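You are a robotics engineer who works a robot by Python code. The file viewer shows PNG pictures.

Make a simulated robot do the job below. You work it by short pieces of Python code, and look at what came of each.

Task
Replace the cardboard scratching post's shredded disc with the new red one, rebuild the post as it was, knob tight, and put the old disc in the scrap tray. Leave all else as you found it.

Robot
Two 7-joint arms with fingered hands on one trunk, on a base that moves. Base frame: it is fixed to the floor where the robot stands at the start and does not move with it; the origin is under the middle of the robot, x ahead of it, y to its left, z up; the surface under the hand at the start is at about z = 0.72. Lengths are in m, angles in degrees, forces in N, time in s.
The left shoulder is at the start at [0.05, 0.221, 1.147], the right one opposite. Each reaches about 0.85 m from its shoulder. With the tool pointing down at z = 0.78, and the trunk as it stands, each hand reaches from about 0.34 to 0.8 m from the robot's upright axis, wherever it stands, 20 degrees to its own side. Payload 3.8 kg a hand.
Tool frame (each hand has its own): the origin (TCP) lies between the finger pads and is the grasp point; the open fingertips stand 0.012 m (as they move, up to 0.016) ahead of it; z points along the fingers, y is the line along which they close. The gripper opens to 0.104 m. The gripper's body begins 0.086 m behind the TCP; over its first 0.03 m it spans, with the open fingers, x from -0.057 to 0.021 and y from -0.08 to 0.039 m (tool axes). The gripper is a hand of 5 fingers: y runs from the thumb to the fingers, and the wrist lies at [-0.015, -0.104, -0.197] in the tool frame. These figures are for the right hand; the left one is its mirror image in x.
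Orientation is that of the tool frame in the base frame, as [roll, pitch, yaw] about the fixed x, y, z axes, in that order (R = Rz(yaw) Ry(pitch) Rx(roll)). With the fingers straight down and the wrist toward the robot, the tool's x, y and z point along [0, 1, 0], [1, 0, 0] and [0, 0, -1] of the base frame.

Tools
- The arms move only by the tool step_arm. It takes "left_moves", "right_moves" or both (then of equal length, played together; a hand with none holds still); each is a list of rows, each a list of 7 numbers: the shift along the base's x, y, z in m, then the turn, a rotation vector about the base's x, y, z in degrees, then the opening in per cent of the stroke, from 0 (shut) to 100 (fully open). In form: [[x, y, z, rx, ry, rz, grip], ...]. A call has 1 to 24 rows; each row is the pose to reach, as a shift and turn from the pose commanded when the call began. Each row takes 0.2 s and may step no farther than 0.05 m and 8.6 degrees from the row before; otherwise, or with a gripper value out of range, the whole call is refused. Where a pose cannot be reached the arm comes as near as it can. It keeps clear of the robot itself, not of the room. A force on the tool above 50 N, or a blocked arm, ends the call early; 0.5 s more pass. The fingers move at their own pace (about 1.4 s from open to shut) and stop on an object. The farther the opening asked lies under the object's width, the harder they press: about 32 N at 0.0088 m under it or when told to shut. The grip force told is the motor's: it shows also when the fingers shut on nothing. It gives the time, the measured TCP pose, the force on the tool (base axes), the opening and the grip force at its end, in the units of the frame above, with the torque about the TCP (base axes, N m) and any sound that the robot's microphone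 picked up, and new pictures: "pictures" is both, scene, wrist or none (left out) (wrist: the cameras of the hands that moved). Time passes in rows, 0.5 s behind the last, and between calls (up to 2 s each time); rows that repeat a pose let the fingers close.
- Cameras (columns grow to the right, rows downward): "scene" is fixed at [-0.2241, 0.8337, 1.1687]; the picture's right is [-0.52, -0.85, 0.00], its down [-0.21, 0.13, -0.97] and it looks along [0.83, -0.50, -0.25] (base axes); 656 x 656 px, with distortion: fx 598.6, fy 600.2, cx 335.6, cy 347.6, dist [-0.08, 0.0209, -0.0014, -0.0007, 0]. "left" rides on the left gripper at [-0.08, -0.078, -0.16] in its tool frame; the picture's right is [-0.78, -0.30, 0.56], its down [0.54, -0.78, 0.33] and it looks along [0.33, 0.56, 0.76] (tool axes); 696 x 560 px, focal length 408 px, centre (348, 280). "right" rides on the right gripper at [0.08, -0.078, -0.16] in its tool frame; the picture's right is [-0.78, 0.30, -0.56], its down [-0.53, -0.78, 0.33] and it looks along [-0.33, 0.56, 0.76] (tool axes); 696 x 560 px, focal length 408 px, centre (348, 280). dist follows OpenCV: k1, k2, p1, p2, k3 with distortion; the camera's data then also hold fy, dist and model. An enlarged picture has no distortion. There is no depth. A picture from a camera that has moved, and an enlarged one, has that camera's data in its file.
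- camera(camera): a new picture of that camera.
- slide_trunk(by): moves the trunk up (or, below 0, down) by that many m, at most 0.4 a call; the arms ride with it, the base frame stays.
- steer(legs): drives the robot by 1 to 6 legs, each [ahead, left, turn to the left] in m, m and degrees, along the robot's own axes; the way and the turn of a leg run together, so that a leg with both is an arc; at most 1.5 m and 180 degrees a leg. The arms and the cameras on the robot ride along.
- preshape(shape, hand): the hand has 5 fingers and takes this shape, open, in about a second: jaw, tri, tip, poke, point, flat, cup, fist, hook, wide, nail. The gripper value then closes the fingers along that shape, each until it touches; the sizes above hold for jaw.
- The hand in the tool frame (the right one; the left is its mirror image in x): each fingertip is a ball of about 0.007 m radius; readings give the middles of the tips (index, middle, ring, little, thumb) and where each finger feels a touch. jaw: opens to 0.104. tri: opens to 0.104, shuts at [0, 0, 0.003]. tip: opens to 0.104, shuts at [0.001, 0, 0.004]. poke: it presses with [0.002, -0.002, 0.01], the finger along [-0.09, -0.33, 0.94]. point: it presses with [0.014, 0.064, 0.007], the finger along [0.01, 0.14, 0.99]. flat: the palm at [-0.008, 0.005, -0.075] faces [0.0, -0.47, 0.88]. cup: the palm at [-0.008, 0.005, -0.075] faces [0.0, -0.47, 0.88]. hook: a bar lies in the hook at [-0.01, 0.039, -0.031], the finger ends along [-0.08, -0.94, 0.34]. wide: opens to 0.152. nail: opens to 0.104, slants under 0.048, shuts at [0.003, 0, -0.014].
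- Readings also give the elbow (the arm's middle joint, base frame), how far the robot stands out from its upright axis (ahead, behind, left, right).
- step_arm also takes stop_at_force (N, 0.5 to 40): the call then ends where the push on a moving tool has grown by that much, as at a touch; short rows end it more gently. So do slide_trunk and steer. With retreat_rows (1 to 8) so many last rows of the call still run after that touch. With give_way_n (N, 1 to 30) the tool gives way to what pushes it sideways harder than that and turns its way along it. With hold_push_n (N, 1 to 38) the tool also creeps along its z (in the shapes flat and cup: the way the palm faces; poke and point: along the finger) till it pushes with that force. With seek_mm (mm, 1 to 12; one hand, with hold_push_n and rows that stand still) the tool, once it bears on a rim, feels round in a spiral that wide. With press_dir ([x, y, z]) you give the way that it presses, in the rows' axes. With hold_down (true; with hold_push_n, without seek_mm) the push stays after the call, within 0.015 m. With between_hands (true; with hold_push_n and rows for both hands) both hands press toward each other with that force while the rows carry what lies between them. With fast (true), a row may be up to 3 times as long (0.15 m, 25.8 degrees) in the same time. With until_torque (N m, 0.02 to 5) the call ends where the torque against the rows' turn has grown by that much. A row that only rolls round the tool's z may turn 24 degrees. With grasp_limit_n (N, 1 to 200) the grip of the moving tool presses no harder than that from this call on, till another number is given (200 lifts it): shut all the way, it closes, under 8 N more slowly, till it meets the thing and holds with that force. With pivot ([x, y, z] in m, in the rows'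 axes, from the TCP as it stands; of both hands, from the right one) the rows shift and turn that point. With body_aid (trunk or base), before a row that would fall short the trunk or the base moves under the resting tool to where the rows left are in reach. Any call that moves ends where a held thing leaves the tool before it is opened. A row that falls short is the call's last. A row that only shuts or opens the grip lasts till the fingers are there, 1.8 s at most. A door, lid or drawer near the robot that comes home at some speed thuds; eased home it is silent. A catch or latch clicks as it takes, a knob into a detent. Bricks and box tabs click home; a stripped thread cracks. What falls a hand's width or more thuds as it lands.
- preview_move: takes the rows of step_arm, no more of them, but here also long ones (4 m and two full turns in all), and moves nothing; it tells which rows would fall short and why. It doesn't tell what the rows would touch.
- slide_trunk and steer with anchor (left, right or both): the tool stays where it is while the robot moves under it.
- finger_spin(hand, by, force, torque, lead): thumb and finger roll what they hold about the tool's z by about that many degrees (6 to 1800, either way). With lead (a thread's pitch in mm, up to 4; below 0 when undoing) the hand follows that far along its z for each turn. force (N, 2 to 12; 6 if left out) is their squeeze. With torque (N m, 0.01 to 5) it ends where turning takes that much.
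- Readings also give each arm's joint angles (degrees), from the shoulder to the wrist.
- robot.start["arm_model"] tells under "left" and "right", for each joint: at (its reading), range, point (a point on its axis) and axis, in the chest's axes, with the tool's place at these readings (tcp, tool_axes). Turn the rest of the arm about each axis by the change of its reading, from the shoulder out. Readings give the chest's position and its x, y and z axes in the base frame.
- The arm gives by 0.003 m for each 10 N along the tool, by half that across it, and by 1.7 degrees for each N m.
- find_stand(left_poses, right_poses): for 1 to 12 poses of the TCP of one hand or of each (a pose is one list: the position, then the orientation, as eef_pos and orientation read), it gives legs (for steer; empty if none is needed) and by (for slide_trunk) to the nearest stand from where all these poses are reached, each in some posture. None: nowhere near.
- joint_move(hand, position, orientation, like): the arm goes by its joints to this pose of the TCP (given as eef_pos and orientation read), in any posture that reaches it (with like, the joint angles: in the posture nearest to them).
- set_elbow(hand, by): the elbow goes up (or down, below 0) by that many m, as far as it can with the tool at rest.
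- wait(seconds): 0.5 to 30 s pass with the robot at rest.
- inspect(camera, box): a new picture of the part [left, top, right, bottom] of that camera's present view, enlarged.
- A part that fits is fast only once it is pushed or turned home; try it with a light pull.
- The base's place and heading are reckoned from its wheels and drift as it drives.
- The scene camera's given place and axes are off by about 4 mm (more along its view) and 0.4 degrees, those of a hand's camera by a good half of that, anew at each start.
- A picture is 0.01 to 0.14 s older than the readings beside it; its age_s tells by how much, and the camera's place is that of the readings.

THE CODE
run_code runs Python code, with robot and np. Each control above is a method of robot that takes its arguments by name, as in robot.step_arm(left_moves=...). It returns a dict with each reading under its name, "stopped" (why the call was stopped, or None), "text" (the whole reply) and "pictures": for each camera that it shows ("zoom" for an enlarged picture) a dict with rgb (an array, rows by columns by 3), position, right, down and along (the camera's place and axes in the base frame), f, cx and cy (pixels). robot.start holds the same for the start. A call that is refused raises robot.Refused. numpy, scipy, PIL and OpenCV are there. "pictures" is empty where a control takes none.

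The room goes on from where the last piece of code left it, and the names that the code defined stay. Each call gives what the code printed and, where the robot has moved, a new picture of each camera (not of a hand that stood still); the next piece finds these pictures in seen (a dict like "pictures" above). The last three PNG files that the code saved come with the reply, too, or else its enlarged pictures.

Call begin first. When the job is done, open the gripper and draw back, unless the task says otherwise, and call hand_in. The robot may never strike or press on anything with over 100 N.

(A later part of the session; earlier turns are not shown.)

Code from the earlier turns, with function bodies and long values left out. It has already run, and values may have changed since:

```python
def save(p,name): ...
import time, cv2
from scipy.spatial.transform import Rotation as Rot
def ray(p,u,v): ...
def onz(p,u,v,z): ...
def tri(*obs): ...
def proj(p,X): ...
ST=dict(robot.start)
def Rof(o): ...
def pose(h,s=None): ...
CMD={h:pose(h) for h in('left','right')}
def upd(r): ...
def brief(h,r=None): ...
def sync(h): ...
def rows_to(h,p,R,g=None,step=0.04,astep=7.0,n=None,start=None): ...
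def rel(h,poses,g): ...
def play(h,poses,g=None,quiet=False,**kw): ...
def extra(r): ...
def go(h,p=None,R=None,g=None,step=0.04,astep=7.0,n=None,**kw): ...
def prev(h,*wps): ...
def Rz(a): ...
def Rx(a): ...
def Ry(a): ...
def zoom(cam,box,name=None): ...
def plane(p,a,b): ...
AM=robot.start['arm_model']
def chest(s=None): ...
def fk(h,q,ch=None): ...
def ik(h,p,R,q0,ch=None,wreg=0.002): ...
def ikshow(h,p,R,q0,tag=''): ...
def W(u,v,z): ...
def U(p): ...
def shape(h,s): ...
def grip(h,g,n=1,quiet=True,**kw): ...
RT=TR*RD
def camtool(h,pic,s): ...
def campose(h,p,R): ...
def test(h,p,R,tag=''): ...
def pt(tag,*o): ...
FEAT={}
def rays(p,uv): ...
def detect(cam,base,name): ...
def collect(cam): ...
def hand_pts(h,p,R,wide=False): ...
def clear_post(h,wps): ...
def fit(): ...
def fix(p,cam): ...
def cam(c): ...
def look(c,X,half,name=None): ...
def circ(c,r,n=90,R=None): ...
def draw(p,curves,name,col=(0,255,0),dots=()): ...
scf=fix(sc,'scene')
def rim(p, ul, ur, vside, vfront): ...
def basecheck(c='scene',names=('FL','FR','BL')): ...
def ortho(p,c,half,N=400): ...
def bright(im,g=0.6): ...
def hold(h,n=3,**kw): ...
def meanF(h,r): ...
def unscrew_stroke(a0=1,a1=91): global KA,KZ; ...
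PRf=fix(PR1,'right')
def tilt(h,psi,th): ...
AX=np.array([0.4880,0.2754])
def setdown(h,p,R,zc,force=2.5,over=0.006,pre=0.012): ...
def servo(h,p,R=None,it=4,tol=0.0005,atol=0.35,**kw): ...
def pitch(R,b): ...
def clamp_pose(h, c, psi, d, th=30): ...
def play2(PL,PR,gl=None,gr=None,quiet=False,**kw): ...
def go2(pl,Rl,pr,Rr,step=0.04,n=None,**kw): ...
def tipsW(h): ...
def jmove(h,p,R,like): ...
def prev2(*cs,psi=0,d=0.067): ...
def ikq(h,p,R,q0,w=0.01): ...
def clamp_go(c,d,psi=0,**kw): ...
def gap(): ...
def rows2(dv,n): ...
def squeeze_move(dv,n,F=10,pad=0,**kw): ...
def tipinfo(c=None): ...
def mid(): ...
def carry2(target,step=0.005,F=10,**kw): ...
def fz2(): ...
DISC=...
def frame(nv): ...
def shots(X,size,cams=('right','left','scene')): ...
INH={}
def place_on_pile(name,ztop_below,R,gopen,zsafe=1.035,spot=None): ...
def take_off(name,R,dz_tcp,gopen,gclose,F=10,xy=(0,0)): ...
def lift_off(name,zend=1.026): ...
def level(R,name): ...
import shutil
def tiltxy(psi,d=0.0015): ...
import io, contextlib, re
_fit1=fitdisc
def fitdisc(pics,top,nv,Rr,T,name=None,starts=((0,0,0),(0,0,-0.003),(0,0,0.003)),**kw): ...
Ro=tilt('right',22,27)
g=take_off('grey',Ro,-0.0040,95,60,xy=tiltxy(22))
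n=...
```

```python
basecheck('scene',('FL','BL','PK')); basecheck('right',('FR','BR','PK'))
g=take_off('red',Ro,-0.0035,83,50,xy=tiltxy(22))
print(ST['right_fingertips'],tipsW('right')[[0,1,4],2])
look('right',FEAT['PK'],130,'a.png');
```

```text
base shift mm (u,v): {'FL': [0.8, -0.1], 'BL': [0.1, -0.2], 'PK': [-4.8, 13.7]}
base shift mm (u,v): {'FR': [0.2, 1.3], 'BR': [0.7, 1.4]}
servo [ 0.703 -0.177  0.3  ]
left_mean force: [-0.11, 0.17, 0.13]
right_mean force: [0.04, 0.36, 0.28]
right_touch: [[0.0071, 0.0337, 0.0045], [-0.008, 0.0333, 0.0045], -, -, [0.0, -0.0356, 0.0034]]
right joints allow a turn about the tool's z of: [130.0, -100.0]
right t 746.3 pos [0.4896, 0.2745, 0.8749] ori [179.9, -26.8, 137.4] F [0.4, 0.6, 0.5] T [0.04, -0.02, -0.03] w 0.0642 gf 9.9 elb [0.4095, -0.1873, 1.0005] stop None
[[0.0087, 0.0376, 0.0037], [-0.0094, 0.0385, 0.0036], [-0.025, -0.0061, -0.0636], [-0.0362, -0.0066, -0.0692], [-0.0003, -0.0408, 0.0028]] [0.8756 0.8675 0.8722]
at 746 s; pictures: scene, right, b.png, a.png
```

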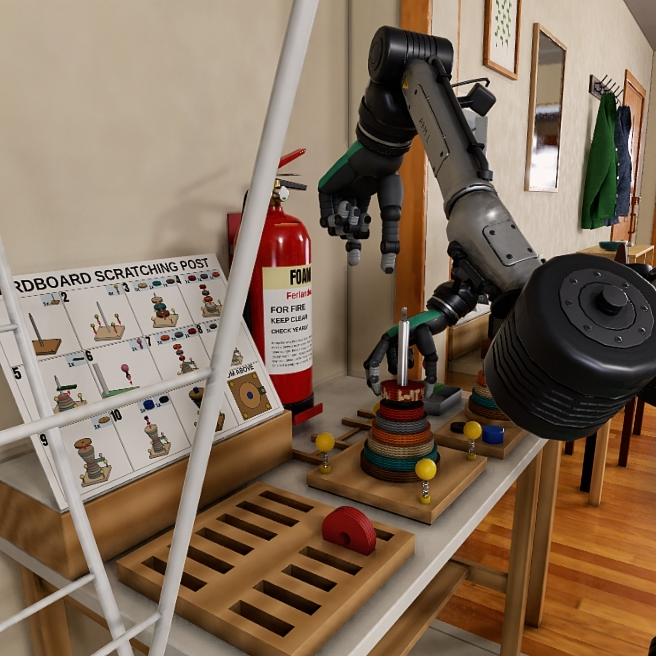

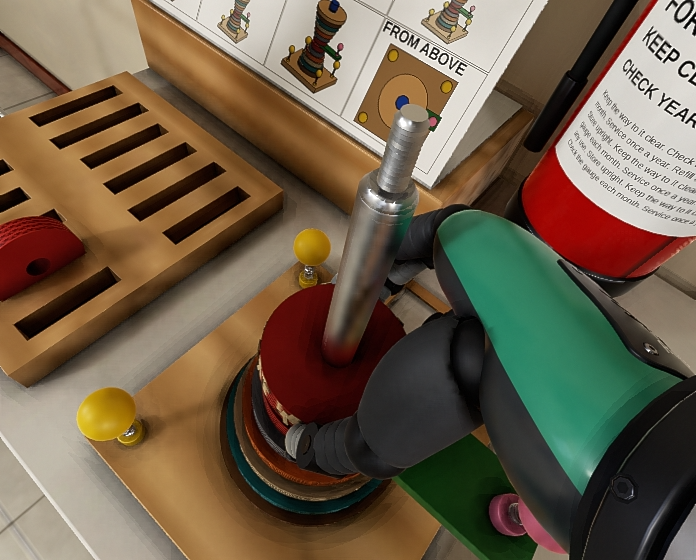

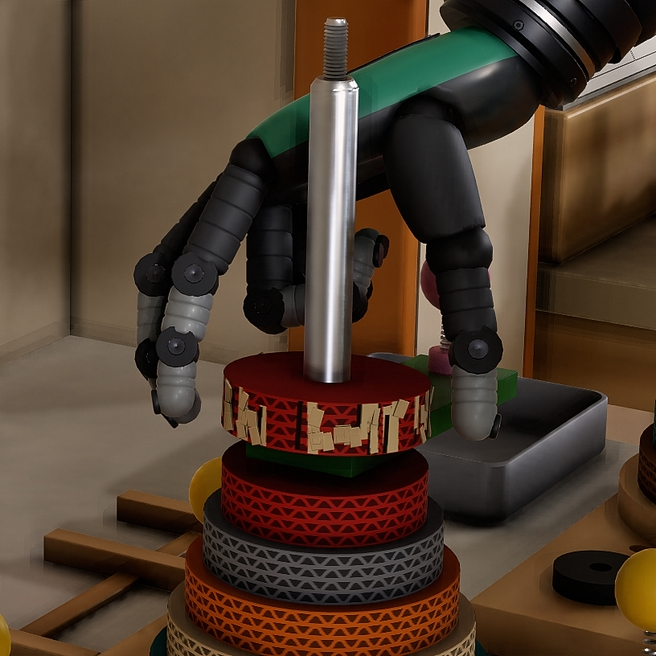

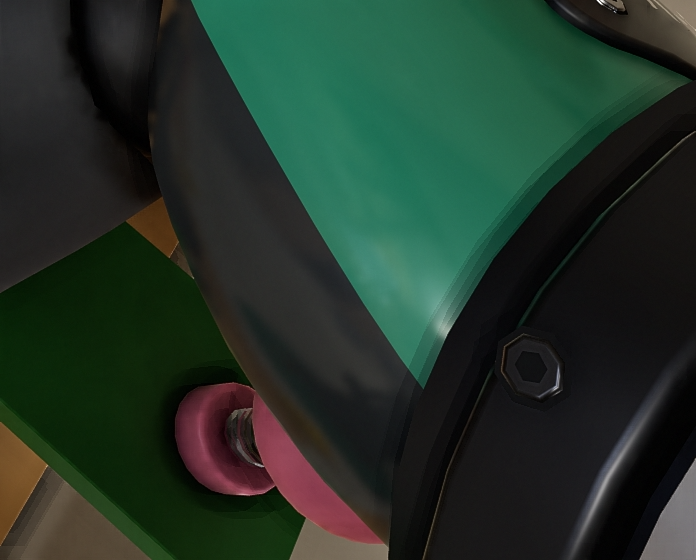

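```python
lift_off('red'); INH['old']=INH['red']
basecheck('scene',('FL','BL','PK')); basecheck('left',('FL','FR','BL','PK'))
look('scene',[*AX,0.88],70,'b.png');
```

```text
lifted [0.4899, 0.2743, 0.8852] F [-0.05  0.61 -0.83]
right_touch: [[0.0079, 0.0326, 0.0033], [-0.0076, 0.0332, 0.0041], -, -, [-0.0005, -0.0362, 0.0033]]
right joints allow a turn about the tool's z of: [120.0, -100.0]
right_touch: [[0.0071, 0.0323, 0.003], [-0.0078, 0.0325, 0.0039], -, -, [-0.0001, -0.0361, 0.0037]]
right joints allow a turn about the tool's z of: [110.0, -100.0]
right t 757.9 pos [0.4888, 0.2743, 1.0413] ori [180.0, -26.8, 137.3] F [0.0, -0.4, 0.8] T [0.01, 0.06, -0.01] w 0.0627 gf 10.1 elb [0.4317, -0.1631, 1.0689] stop None
disc top uvz [0.5574 0.0412 1.0472] rel axis mm [-1.2 -2.2] tilt(u,v) deg [ 0.9 -4. ] inl 276/312
in tool (array([ 0.0025, -0.0017, -0.0053]), array([ 0.3858, -0.0118, -0.9225]))
base shift mm (u,v): {'FL': [0.8, -0.1], 'BL': [-0.0, -0.1], 'PK': [-8.7, 22.0]}
base shift mm (u,v): {'FL': [-0.2, -0.3], 'BL': [-0.4, -0.6], 'PK': [-0.8, 1.9]}
at 758 s; pictures: scene, right, a.png, b.png
```

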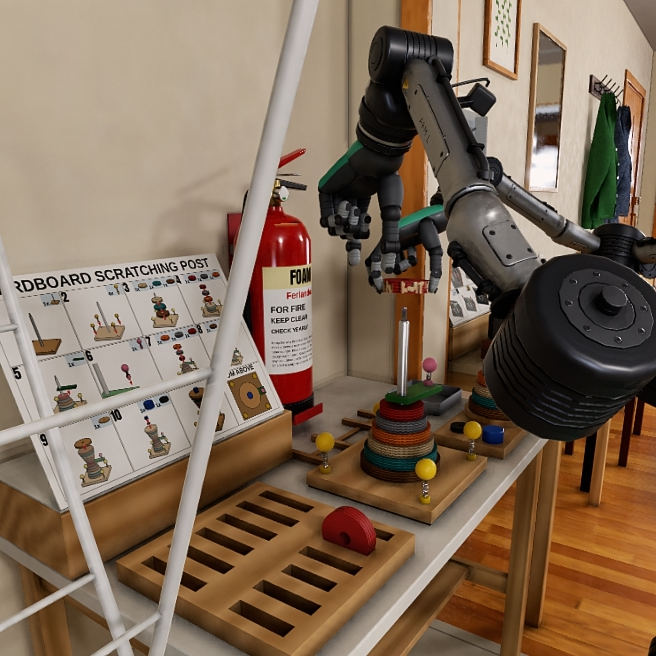

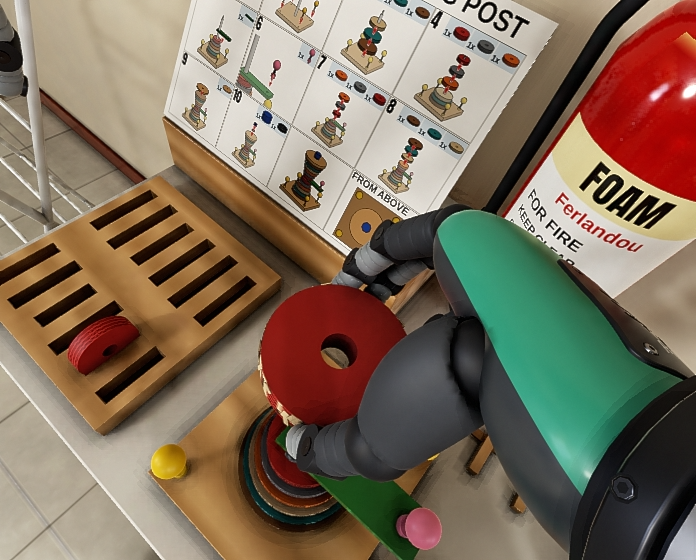

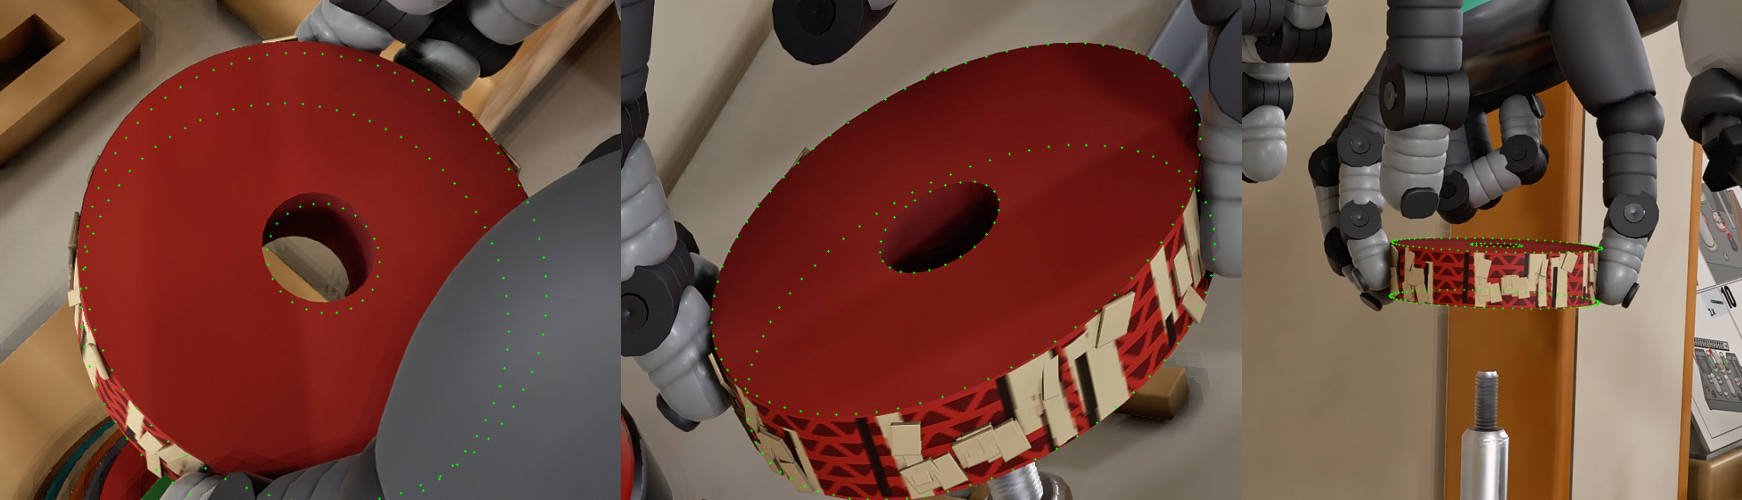

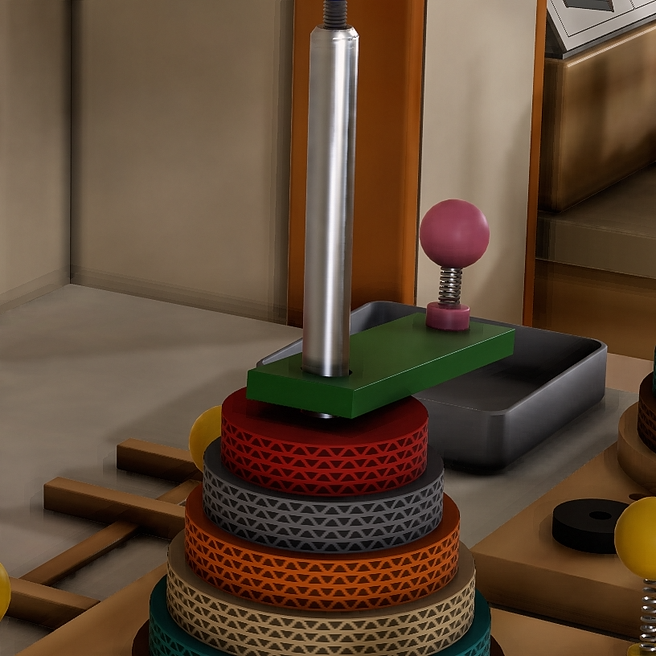

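```python
for nme,uv in dict(bar4a=(199,254),bar4b=(228,210),bar3a=(161,229),bar3b=(192,186),bar2a=(84,178),bar2b=(124,140),baseBR=(122,212)).items(): print(nme,U(onz(PRf,*uv,0.732)))
PARK=W(0.628,-0.185,0)
Rk2=level(tilt('right',45,27),'old')
ikshow('right',[*PARK[:2],0.737],Rk2,ST['right_joint angles'])
go('right',[*W(0.60,-0.17,0)[:2],1.04],Rk2,step=0.03)
go('right',[*PARK[:2],0.86],Rk2,step=0.02,stop_at_force=5)
pr=cam('right')
draw(pr,[circ([*PARK[:2],0.72],0.035),circ([*PARK[:2],0.72],0.058)],'a.png')
```

```text
bar4a [ 0.6793 -0.1704  0.732 ]
bar4b [ 0.7674 -0.1696  0.732 ]
bar3a [ 0.681  -0.1131  0.732 ]
bar3b [ 0.7667 -0.1105  0.732 ]
bar2a [ 0.6847 -0.0075  0.732 ]
bar2b [ 0.7664 -0.0082  0.732 ]
baseBR [ 0.6722 -0.0647  0.732 ]
 [ 65.  22. -42.  35.  88. -70. -46.] err 0.0000 0.0 elb [ 0.4  -0.16  0.99] wr [ 0.7  -0.03  0.91]
right_touch: [[0.0074, 0.0325, 0.003], [-0.0078, 0.033, 0.0037], -, -, [0.0003, -0.0368, 0.0031]]
right joints allow a turn about the tool's z of: [130.0, -40.0]
right t 760.0 pos [0.6176, 0.1008, 1.0406] ori [-179.5, -22.7, 159.7] F [0.1, -0.3, -0.4] T [0.01, -0.01, -0.03] w 0.0627 gf 9.9 elb [0.4294, -0.215, 1.0842] stop None
right_touch: [[0.0082, 0.0336, 0.0043], [-0.0075, 0.0332, 0.0043], -, -, [0.0013, -0.0361, 0.0036]]
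right joints allow a turn about the tool's z of: [130.0, -20.0]
right t 767.8 pos [0.6475, 0.0974, 0.8584] ori [-179.4, -22.7, 159.6] F [-0.2, -0.4, -0.3] T [-0.01, 0.01, -0.02] w 0.0627 gf 9.6 elb [0.4145, -0.2043, 1.0243] stop None
at 768 s; pictures: scene, right, a.png
```

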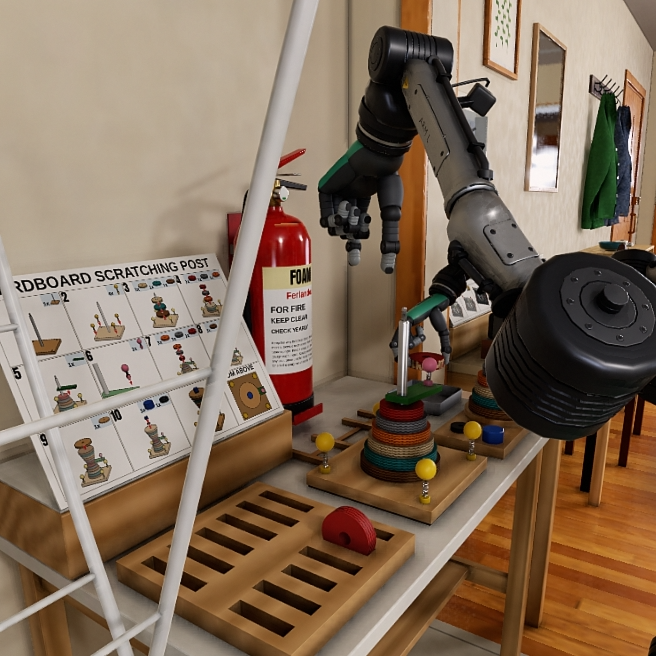

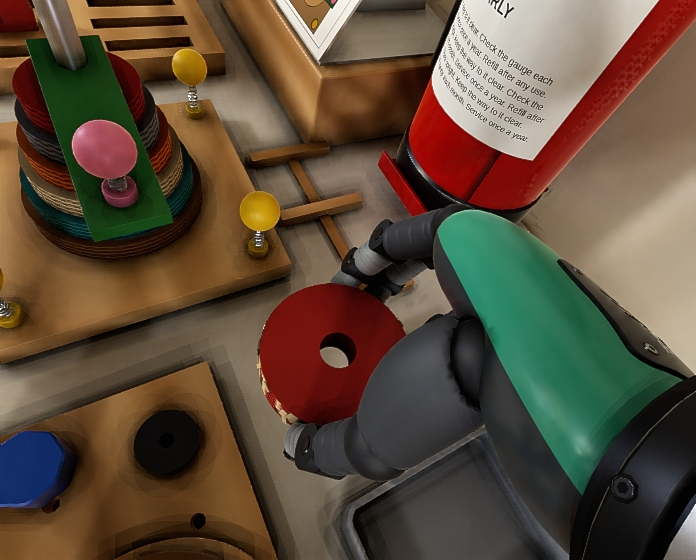

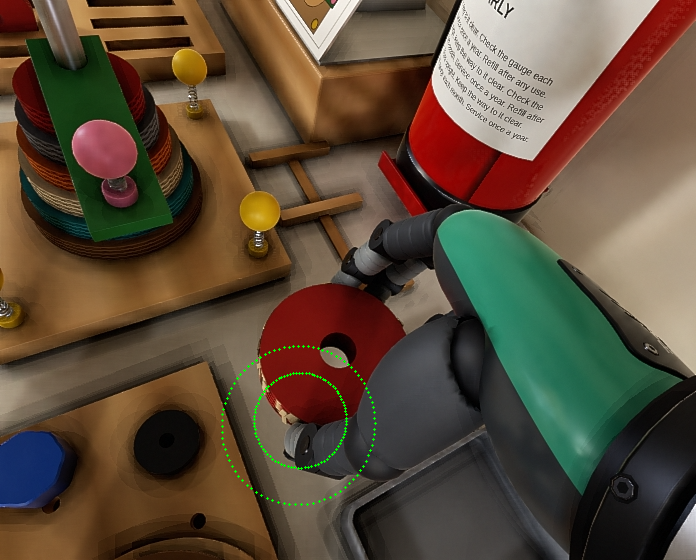

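```python
DISC['old']=DISC['red']
PARK=W(0.625,-0.180,0)
Rk2=level(tilt('right',48,27),'old')
c=place_on_pile('old',0.7205,Rk2,80,zsafe=0.80,spot=PARK)
print(ST['right_joint angles'])
```

```text
NOTE err 0.0086 0.4 stopped in row 4 (right hand): the force on the tool changed by as much as was asked; the commanded pose now lies on the row's line, as far along as the tool got
right_touch: [[0.008, 0.0324, 0.003], [-0.009, 0.0343, 0.0059], -, -, [0.0005, -0.0365, 0.0025]]
right joints allow a turn about the tool's z of: [120.0, 0.0]
stopped in row 4 (right hand): the force on the tool changed by as much as was asked; the commanded pose now lies on the row's line, as far along as the tool got
down at [0.6433, 0.1028, 0.7364] expected [0.6432 0.1025 0.7326] F [-0.29  0.23  1.17]
[]
disc top uvz [ 0.6255 -0.1797  0.7378] rel axis mm [  66.8 -223. ] tilt(u,v) deg [-0. -0.] inl 84/90
[67.5, 26.9, -47.9, 44.1, 92.5, -72.1, -40.2]
at 777 s; pictures: scene, right, a.png
```

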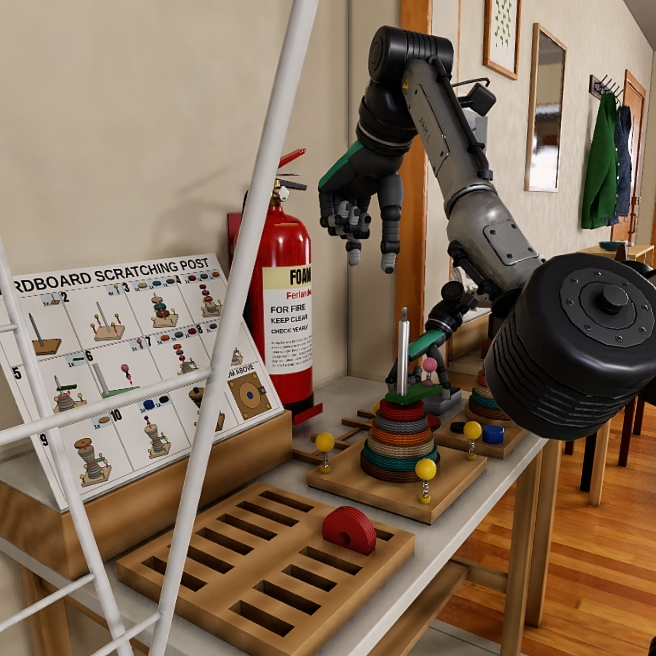

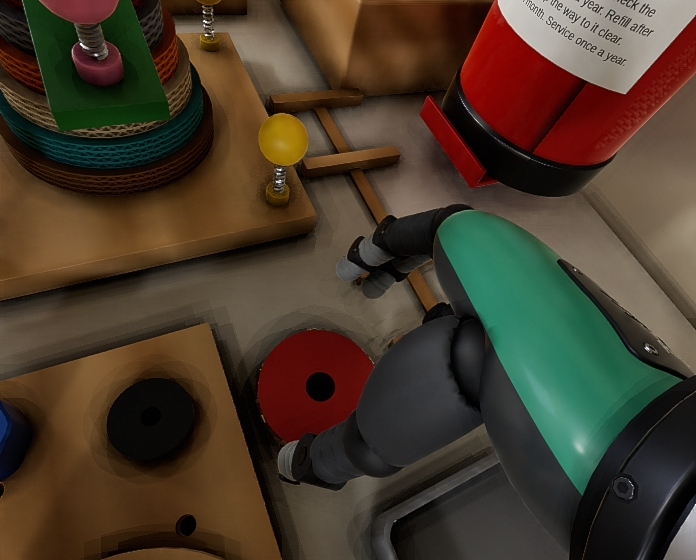

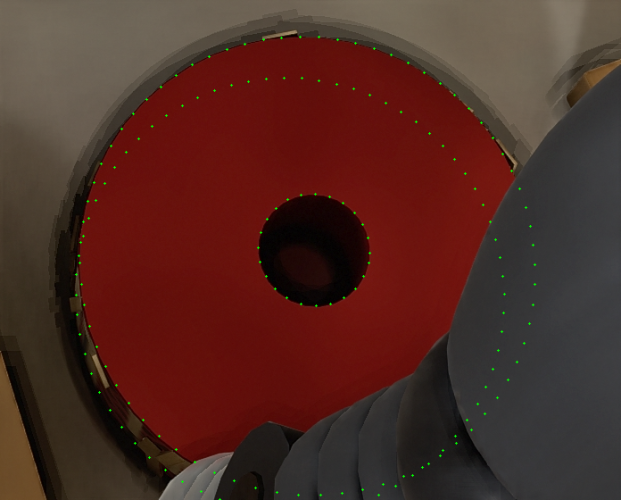

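```python
go('right',[*CMD['right'][0][:2],1.0],quiet=True,step=0.03)
go('right',W(0.52,-0.16,1.06),tilt('right',20,27),quiet=True)
VL=W(0,1,0); VU=W(1,0,0)
pl_=look('left',W(0.495,0.286,0.765),60); ps_=look('scene',W(0.495,0.286,0.765),55)
save(pl_,'b.png'); save(ps_,'c.png')
# face towards +v is the one both cameras see
c0=onz(scf,346,540,0.756); print(U(c0))
def handover(c,Rd,sgn):
    a,b,nv=Rd.as_matrix().T      # a: right hand's index side, nv: towards its wrist
    th=np.radians(25)
    zr=-nv*np.cos(th)+a*np.sin(th); xr=a*np.cos(th)+nv*np.sin(th); yr=np.cross(zr,xr)
    Rr_=Rot.from_matrix(np.c_[xr,yr,zr]); prr=c+nv*0.003-a*0.0015
    zl=-a; yl=sgn*nv; Rl_=Rot.from_matrix(np.c_[np.cross(yl,zl),yl,zl]); pll=c+a*0.023
    return (pll,Rl_),(prr,Rr_)
def cost(h,q):
    rg=np.array(AM[h]['range']); m=rg.mean(1); hf=(rg[:,1]-rg[:,0])/2
    return np.sum(((q-m)/hf)**4)+max(0,q[1]-75)**2/200+max(0,q[5]+25)**2/300
res=[]
Rd0=Rot.from_matrix(np.c_[VL,np.cross([0,0,1],VL),[0,0,1]])
t0=time.time()
for sgn in(1,-1):
  for yaw in(-40,-20,0,20,40):
    for roll in(0,25,50):
      for pit in(-30,0,30):
        Rd=Rz(yaw)*Rot.from_rotvec(VU*roll,degrees=True)*Rot.from_rotvec(VL*pit,degrees=True)*Rd0
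        c=W(0.50,0.06,1.09); (pl,Rl),(pr,Rr)=handover(c,Rd,sgn)
        ql,el,al,ptl=ik('left',pl,Rl,[50,45,-30,100,70,-70,0]); 
        if el>0.002 or al>1: continue
        qr,er,ar,ptr=ik('right',pr,Rr,[80,40,-70,100,60,-60,60])
        if er>0.002 or ar>1: continue
        res.append((cost('left',ql)+cost('right',qr),sgn,yaw,roll,pit,ql.round(),qr.round(),U(ptl[3]).round(2),U(ptl[5]).round(2)))
res.sort(key=lambda x:x[0]); print(time.time()-t0)
for x in res[:12]: print(x)
```

```text
[0.5015 0.2948 0.756 ]
23.2725830078125
(np.float64(0.5340677949747485), 1, 20, 50, 0, array([ 51.,  42., -17., 113.,  99., -63., -26.]), array([ 55.,  30., -35., 107.,  88., -51.,  54.]), array([0.23, 0.41, 0.98]), array([0.44, 0.27, 1.19]))
(np.float64(0.5700042097249022), 1, 40, 50, -30, array([ 54.,  46., -20., 118.,  97., -60., -38.]), array([ 47.,  31., -34., 110.,  94., -33.,  32.]), array([0.22, 0.42, 1.  ]), array([0.42, 0.26, 1.21]))
(np.float64(0.5751617439431924), 1, 0, 50, 30, array([ 56.,  42., -20., 108., 102., -65.,  -9.]), array([ 63.,  30., -39.,  99.,  96., -60.,  66.]), array([0.24, 0.41, 0.99]), array([0.46, 0.28, 1.2 ]))
(np.float64(0.640686631274843), 1, 20, 25, 0, array([ 29.,  22.,   1., 115., 105., -59., -47.]), array([ 82.,  37., -56., 106.,  85., -57.,  60.]), array([0.18, 0.33, 0.88]), array([0.43, 0.29, 1.09]))
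(np.float64(0.6713317874739146), 1, 40, 25, -30, array([ 27.,  27.,  -0., 123.,  99., -55., -65.]), array([ 58.,  34., -39., 111.,  82., -42.,  30.]), array([0.16, 0.35, 0.89]), array([0.4 , 0.28, 1.11]))
(np.float64(0.7363786907155028), 1, 0, 25, 30, array([ 35.,  24.,  -2., 108., 106., -63., -21.]), array([ 92.,  33., -63.,  94.,  99., -69.,  75.]), array([0.2 , 0.34, 0.9 ]), array([0.46, 0.3 , 1.09]))
(np.float64(0.8417931102914022), 1, 20, 50, -30, array([ 61.,  38., -23., 100., 115., -77., -60.]), array([ 36.,  27., -32., 125.,  37., -34.,  77.]), array([0.26, 0.39, 1.  ]), array([0.49, 0.28, 1.21]))
(np.float64(0.8436652135522077), 1, 40, 50, 0, array([ 51.,  56., -24., 129.,  74., -47.,   8.]), array([ 63.,  21., -34.,  85., 108., -69.,  30.]), array([0.19, 0.45, 1.02]), array([0.37, 0.24, 1.19]))
(np.float64(0.8620946048297832), 1, -20, 50, 30, array([ 67.,  35., -28.,  87., 117., -81., -29.]), array([ 57.,  35., -39., 117.,  67., -53.,  98.]), array([0.28, 0.38, 1.02]), array([0.54, 0.28, 1.2 ]))
(np.float64(0.8650698251062234), 1, 0, 50, 0, array([ 62.,  35., -22.,  94., 116., -79., -45.]), array([ 52.,  35., -39., 123.,  50., -46.,  93.]), array([0.27, 0.38, 1.  ]), array([0.51, 0.28, 1.19]))
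(np.float64(0.8710574714001635), 1, 20, 50, 30, array([ 54.,  56., -26., 125.,  81., -49.,  21.]), array([ 72.,  21., -42.,  77., 113., -77.,  43.]), array([0.2 , 0.46, 1.02]), array([0.39, 0.25, 1.2 ]))
(np.float64(0.9097575856100564), 1, 40, 25, 0, array([ 18.,  36.,  -4., 133.,  80., -30., -24.]), array([ 80.,  28., -50.,  89., 103., -69.,  30.]), array([0.12, 0.39, 0.9 ]), array([0.35, 0.26, 1.09]))
at 780 s; pictures: scene, right, b.png, c.png
```

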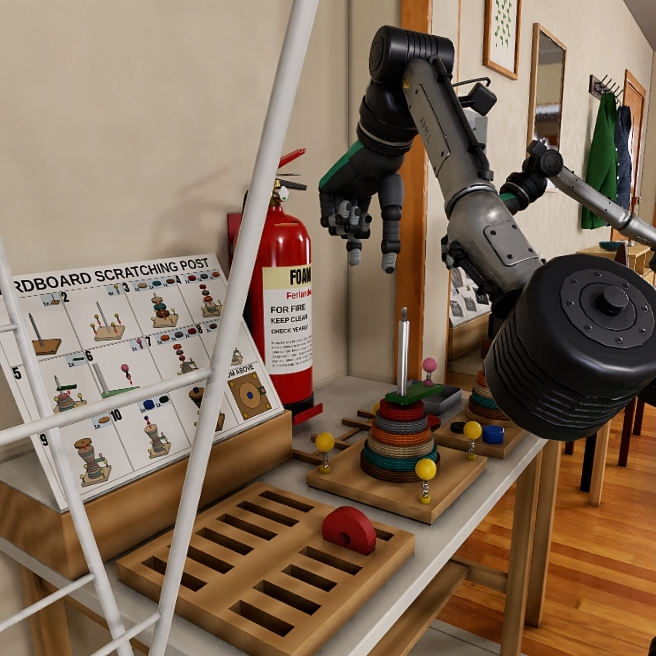

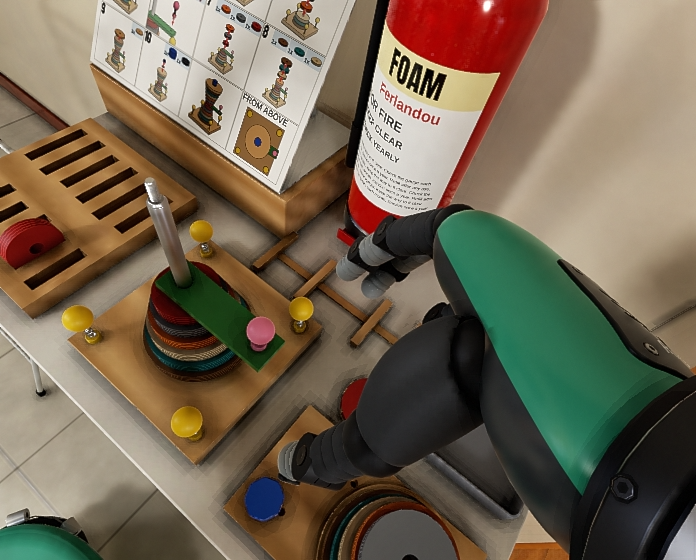

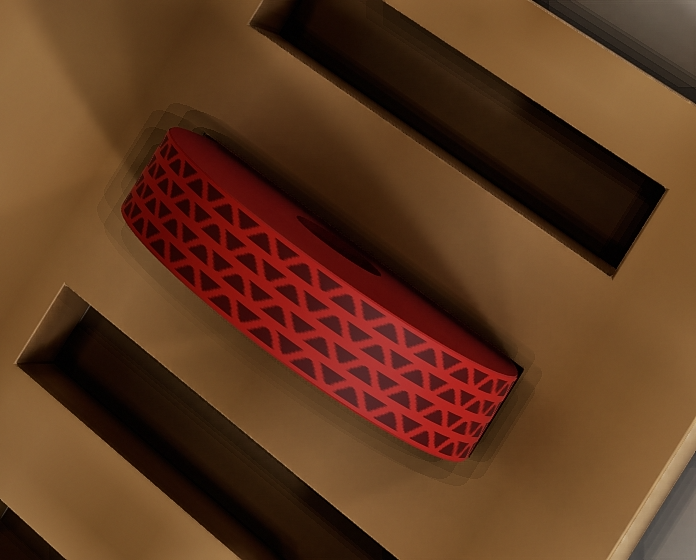

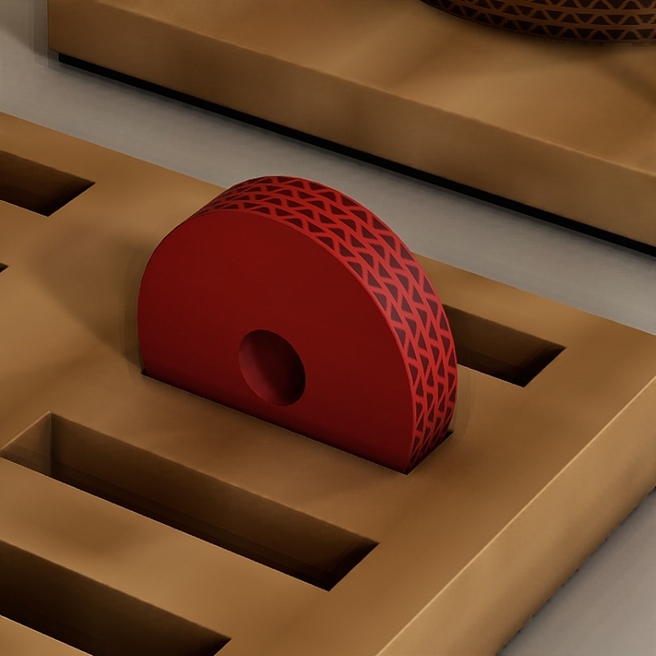

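```python
c,nn=fitdisc([pl_,ps_],W(0.5015,0.2948,0.756),VL,*DISC['red'],name='a.png',starts=((0,0,0),tuple(VL*0.003),tuple(-VL*0.003)))
REDC=c-nn*0.009; print(U(REDC),U(nn))
RL90=Rz(-90)*RT
pg=REDC+[0,0,0.0245]
ikshow('left',pg,RL90,ST['left_joint angles'])
shape('left','tri'); grip('left',45,2)
prev('left',(pg+[0,0,0.15],RL90),(pg,RL90))
go('left',pg+[0,0,0.17],RL90); print(ST['left_joint angles'],U(ST['left_elbow']))
go('left',pg+[0,0,0.045],RL90,step=0.02); print(ST['left_joint angles'],U(ST['left_elbow']))
print(servo('left',pg+[0,0,0.045],RL90,it=2))
zl=look('left',REDC+[0,0,0.03],110,'b.png')
draw(zl,[circ(c,0.035,R=Rot.align_vectors([nn],[[0,0,1]])[0]),circ(c-nn*0.018,0.035,R=Rot.align_vectors([nn],[[0,0,1]])[0])],'b.png')
```

```text
disc top uvz [0.5004 0.2998 0.7612] rel axis mm [-58.3 256.5] tilt(u,v) deg [ 0.3 57.3] inl 220/254
[0.5003 0.2908 0.7613] [ 0.0045  1.     -0.0026]
 [ 56.  59. -54.  80. 106. -76. -80.] err 0.0000 0.0 elb [-0.02  0.5   1.02] wr [0.3  0.58 0.98]
every row is in reach
left fingertips at the last pose, as now bent (base frame): [[0.337, 0.439, 0.781], [0.353, 0.448, 0.781], [0.353, 0.489, 0.84], [0.362, 0.494, 0.846], [0.319, 0.5, 0.782]]
left joints allow a turn about the tool's z of: [110.0, -230.0]
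left t 785.4 pos [0.332, 0.4716, 0.9547] ori [-179.9, 0.7, 24.7] F [-0.1, 0.5, 0.9] T [0.01, 0.0, -0.01] w 0.0462 gf 0.1 elb [0.0128, 0.4952, 1.026] stop None
[59.1, 52.4, -27.0, 86.7, 99.1, -102.1, -63.0] [0.2209 0.4434 1.026 ]
left joints allow a turn about the tool's z of: [110.0, -220.0]
left t 787.2 pos [0.3325, 0.4723, 0.8295] ori [-179.9, 0.8, 24.6] F [-0.4, -0.3, -0.2] T [0.04, 0.0, 0.03] w 0.0462 gf 0.1 elb [-0.0108, 0.4822, 0.992] stop None
[46.7, 51.7, -30.1, 83.6, 94.7, -90.2, -73.9] [0.194  0.4416 0.992 ]
[0.4691 0.6701 1.1387]
at 788 s; pictures: scene, left, a.png, b.png
```

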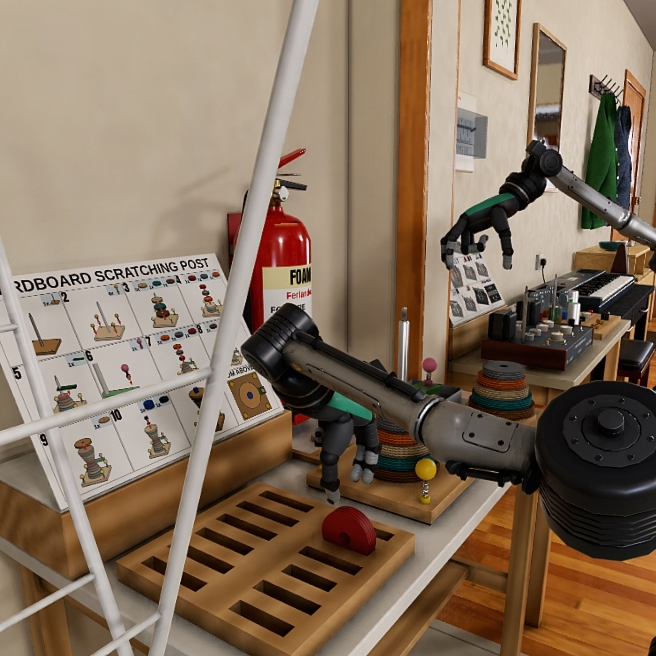

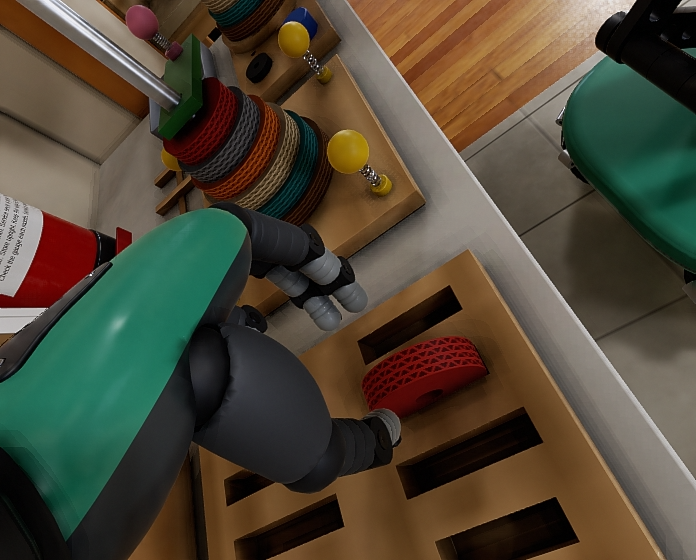

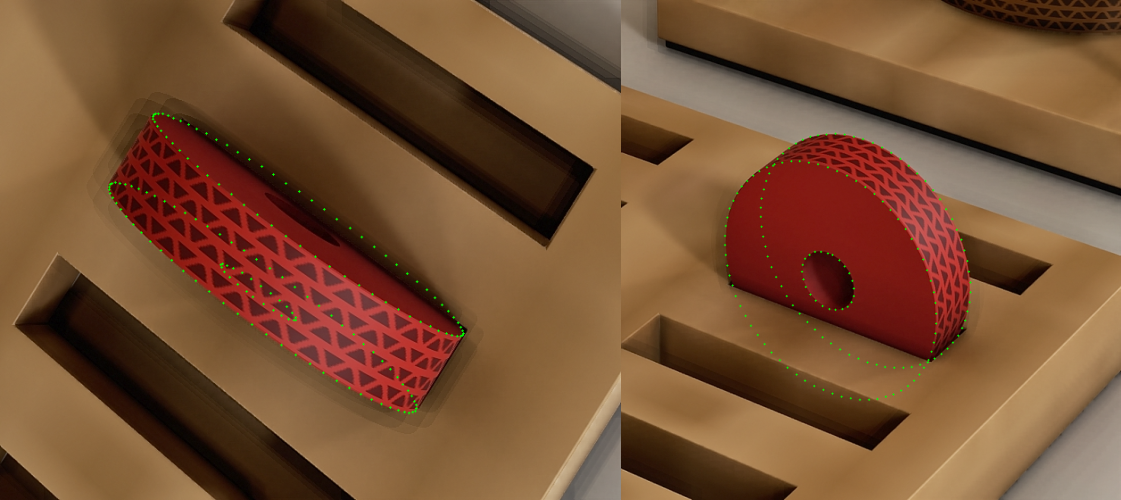

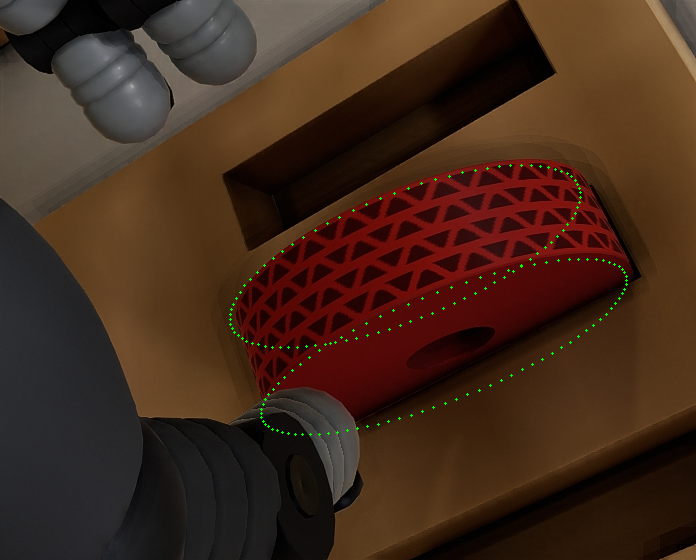

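```python
pg=REDC+[0,0,0.0245]-VU*0.001
r=go('left',pg,RL90,step=0.004,stop_at_force=4)
print(servo('left',pg,RL90,it=2,tol=0.001))
r=grip('left',0,5,quiet=False,grasp_limit_n=10)
pm,Rm=pose('left'); REDL=(Rm.inv().apply(REDC-pm),Rm.inv().apply(nn))
r=go('left',CMD['left'][0]+[0,0,0.035],step=0.003,stop_at_force=6)
if not r['stopped']: r=go('left',CMD['left'][0]+[0,0,0.05],step=0.01)
look('scene',pose('left')[0],60,'a.png');
```

```text
left joints allow a turn about the tool's z of: [110.0, -160.0]
left t 791.1 pos [0.3307, 0.4719, 0.7853] ori [179.9, 0.5, 24.9] F [-1.0, -0.6, -0.4] T [0.01, 0.02, -0.03] w 0.0462 gf 0.1 elb [-0.0125, 0.4738, 0.9787] stop None
[ 2.4754 -0.6073 -0.7613]
left_mean force: [0.17, -0.44, 0.2]
left_touch: [[-0.0093, 0.0072, 0.0044], [0.0094, 0.0068, 0.004], -, -, [-0.0002, -0.0114, 0.003]]
right_mean force: [-0.01, 0.05, -0.06]
left joints allow a turn about the tool's z of: [110.0, -160.0]
left t 795.1 pos [0.33, 0.4745, 0.7853] ori [-179.8, 0.0, 24.9] F [-0.1, -1.2, -0.5] T [0.01, -0.04, 0.02] w 0.0123 gf 9.5 elb [-0.0149, 0.4743, 0.9756] stop None
left_touch: [[-0.0087, 0.0074, 0.0038], [0.0091, 0.0069, 0.0043], -, -, [-0.0001, -0.0108, 0.0033]]
left joints allow a turn about the tool's z of: [110.0, -220.0]
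left t 797.9 pos [0.3303, 0.4732, 0.8206] ori [-179.8, 0.0, 24.9] F [-0.1, 0.2, -0.4] T [0.01, 0.03, 0.01] w 0.012 gf 9.7 elb [-0.0156, 0.481, 0.9877] stop None
left_touch: [[-0.0088, 0.0074, 0.0039], [0.009, 0.0077, 0.0039], -, -, [0.0001, -0.0111, 0.0031]]
left joints allow a turn about the tool's z of: [110.0, -150.0]
left t 799.6 pos [0.33, 0.4746, 0.87] ori [-179.8, 0.0, 24.8] F [-0.2, -0.7, -0.2] T [0.03, 0.01, -0.02] w 0.012 gf 9.7 elb [-0.0104, 0.4865, 0.9981] stop None
at 800 s; pictures: scene, left, a.png
```

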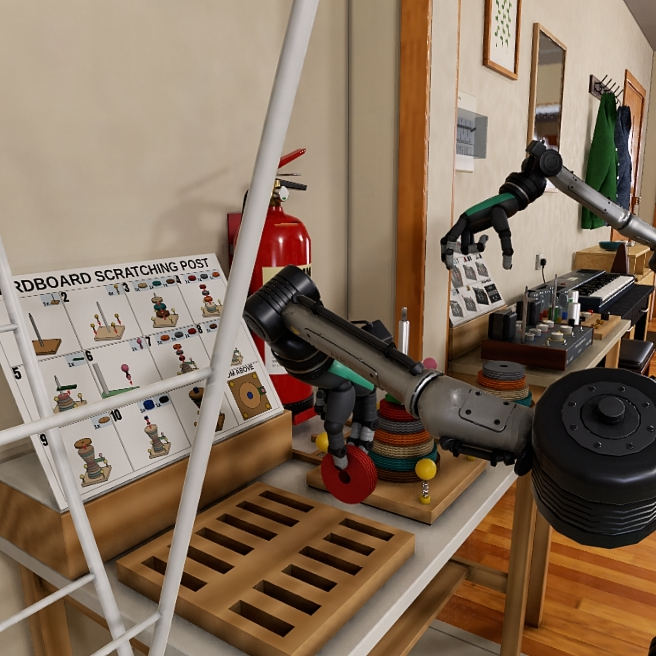

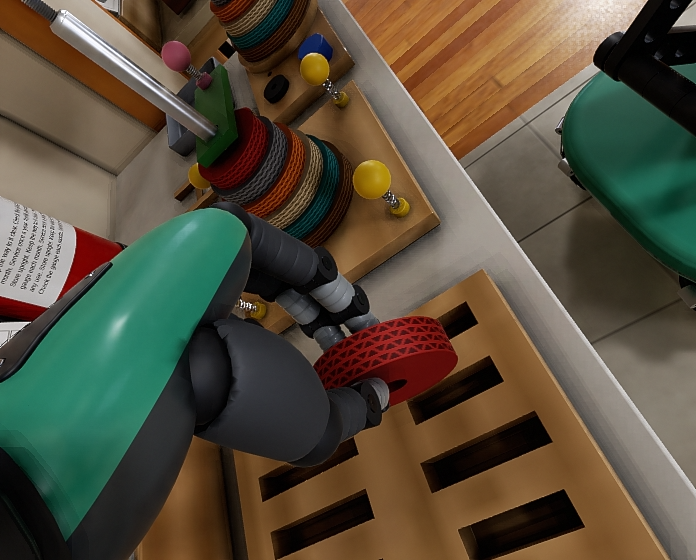

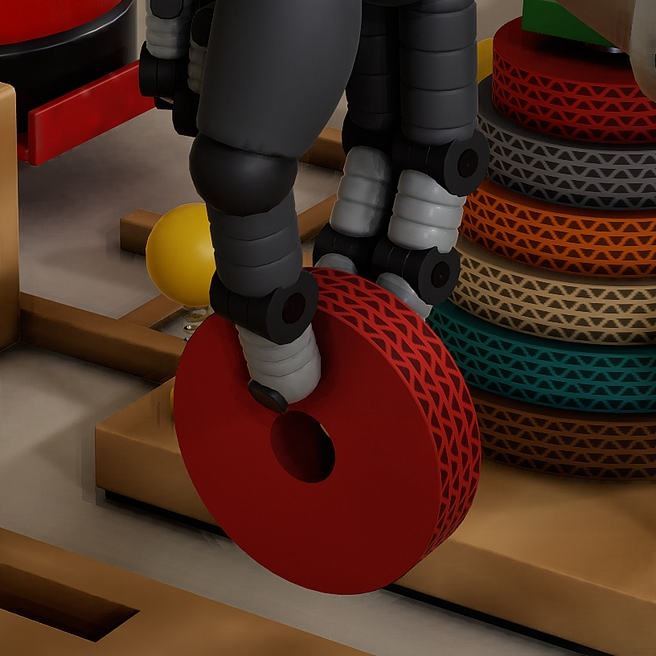

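```python
HC=W(0.49,0.08,1.13); Rd=Rz(20)*Rot.from_rotvec(VU*50,degrees=True)*Rd0
(pl,Rl),(pr,Rr)=handover(HC,Rd,1); a_,b_,n_=Rd.as_matrix().T
print(U(a_),U(b_),U(n_))
prev('left',(W(0.50,0.29,1.10),RL90),(pl,Rl)); prev('right',(W(0.50,-0.12,1.16),CMD['right'][1]),(pr+n_*0.09,Rr),(pr,Rr))
print(U(hand_pts('right',pr,Rr)).min(0),U(hand_pts('left',pl,Rl)).min(0))
go('left',W(0.50,0.29,1.10),RL90,quiet=True,step=0.03)
go('left',pl,Rl,step=0.03); print(ST['left_joint angles'])
go('right',W(0.50,-0.13,1.16),quiet=True,g=90)
go('right',pr+n_*0.09,Rr); print(ST['right_joint angles'])
pm,Rm=pose('left'); cc=pm+Rm.apply(REDL[0]); n2=-Rm.apply(REDL[1]); print(U(cc),U(n2))
pics=shots(cc,0.04)
top,nn=fitdisc(pics,cc+n2*0.009,n2,*DISC['red'],name='a.png',starts=((0,0,0),tuple(n2*0.003),tuple(-n2*0.003)))
```

```text
[-0.2198  0.604   0.766 ] [-0.9397 -0.342  -0.    ] [ 0.262  -0.7198  0.6428]
every row is in reach
left fingertips at the last pose, as now bent (base frame): [[0.403, 0.272, 1.151], [0.416, 0.284, 1.151], [0.388, 0.337, 1.193], [0.393, 0.348, 1.197], [0.394, 0.294, 1.134]]
every row is in reach
right fingertips at the last pose, as now bent (base frame): [[0.442, 0.316, 1.138], [0.446, 0.313, 1.121], [0.449, 0.23, 1.121], [0.455, 0.222, 1.111], [0.375, 0.244, 1.13]]
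[ 0.4158 -0.1411  1.0719] [0.326  0.0258 1.0916]
left_touch: [[-0.0092, 0.0062, 0.0036], [0.0092, 0.0072, 0.0037], -, -, [-0.0008, -0.0115, 0.0029]]
left joints allow a turn about the tool's z of: [150.0, -180.0]
left t 803.8 pos [0.4015, 0.2879, 1.1464] ori [140.0, 0.2, 44.6] F [-1.1, 0.0, 0.5] T [0.06, 0.01, -0.01] w 0.0124 gf 10.0 elb [-0.0039, 0.5056, 1.0541] stop None
[65.1, 58.2, -31.1, 113.0, 117.1, -52.2, -28.2]
left_touch: [[-0.0088, 0.007, 0.0044], [0.0089, 0.0066, 0.0039], -, -, [-0.0005, -0.0115, 0.0031]]
right joints allow a turn about the tool's z of: [120.0, -130.0]
right t 806.9 pos [0.4592, 0.2283, 1.1886] ori [-179.7, -75.3, 134.6] F [0.3, 0.5, -0.2] T [0.0, -0.02, 0.01] w 0.0943 gf 0.1 elb [0.4179, -0.2217, 1.0246] stop None
[69.6, 35.5, -34.0, 102.2, 99.0, -56.0, 57.7]
[0.4912 0.0768 1.127 ] [ 0.2541 -0.7185  0.6475]
disc top uvz [0.4909 0.071  1.1327] rel axis mm [-67.8  27.6] tilt(u,v) deg [ 15.1 -40.3] inl 184/227
at 807 s; pictures: scene, right, left, a.png
```

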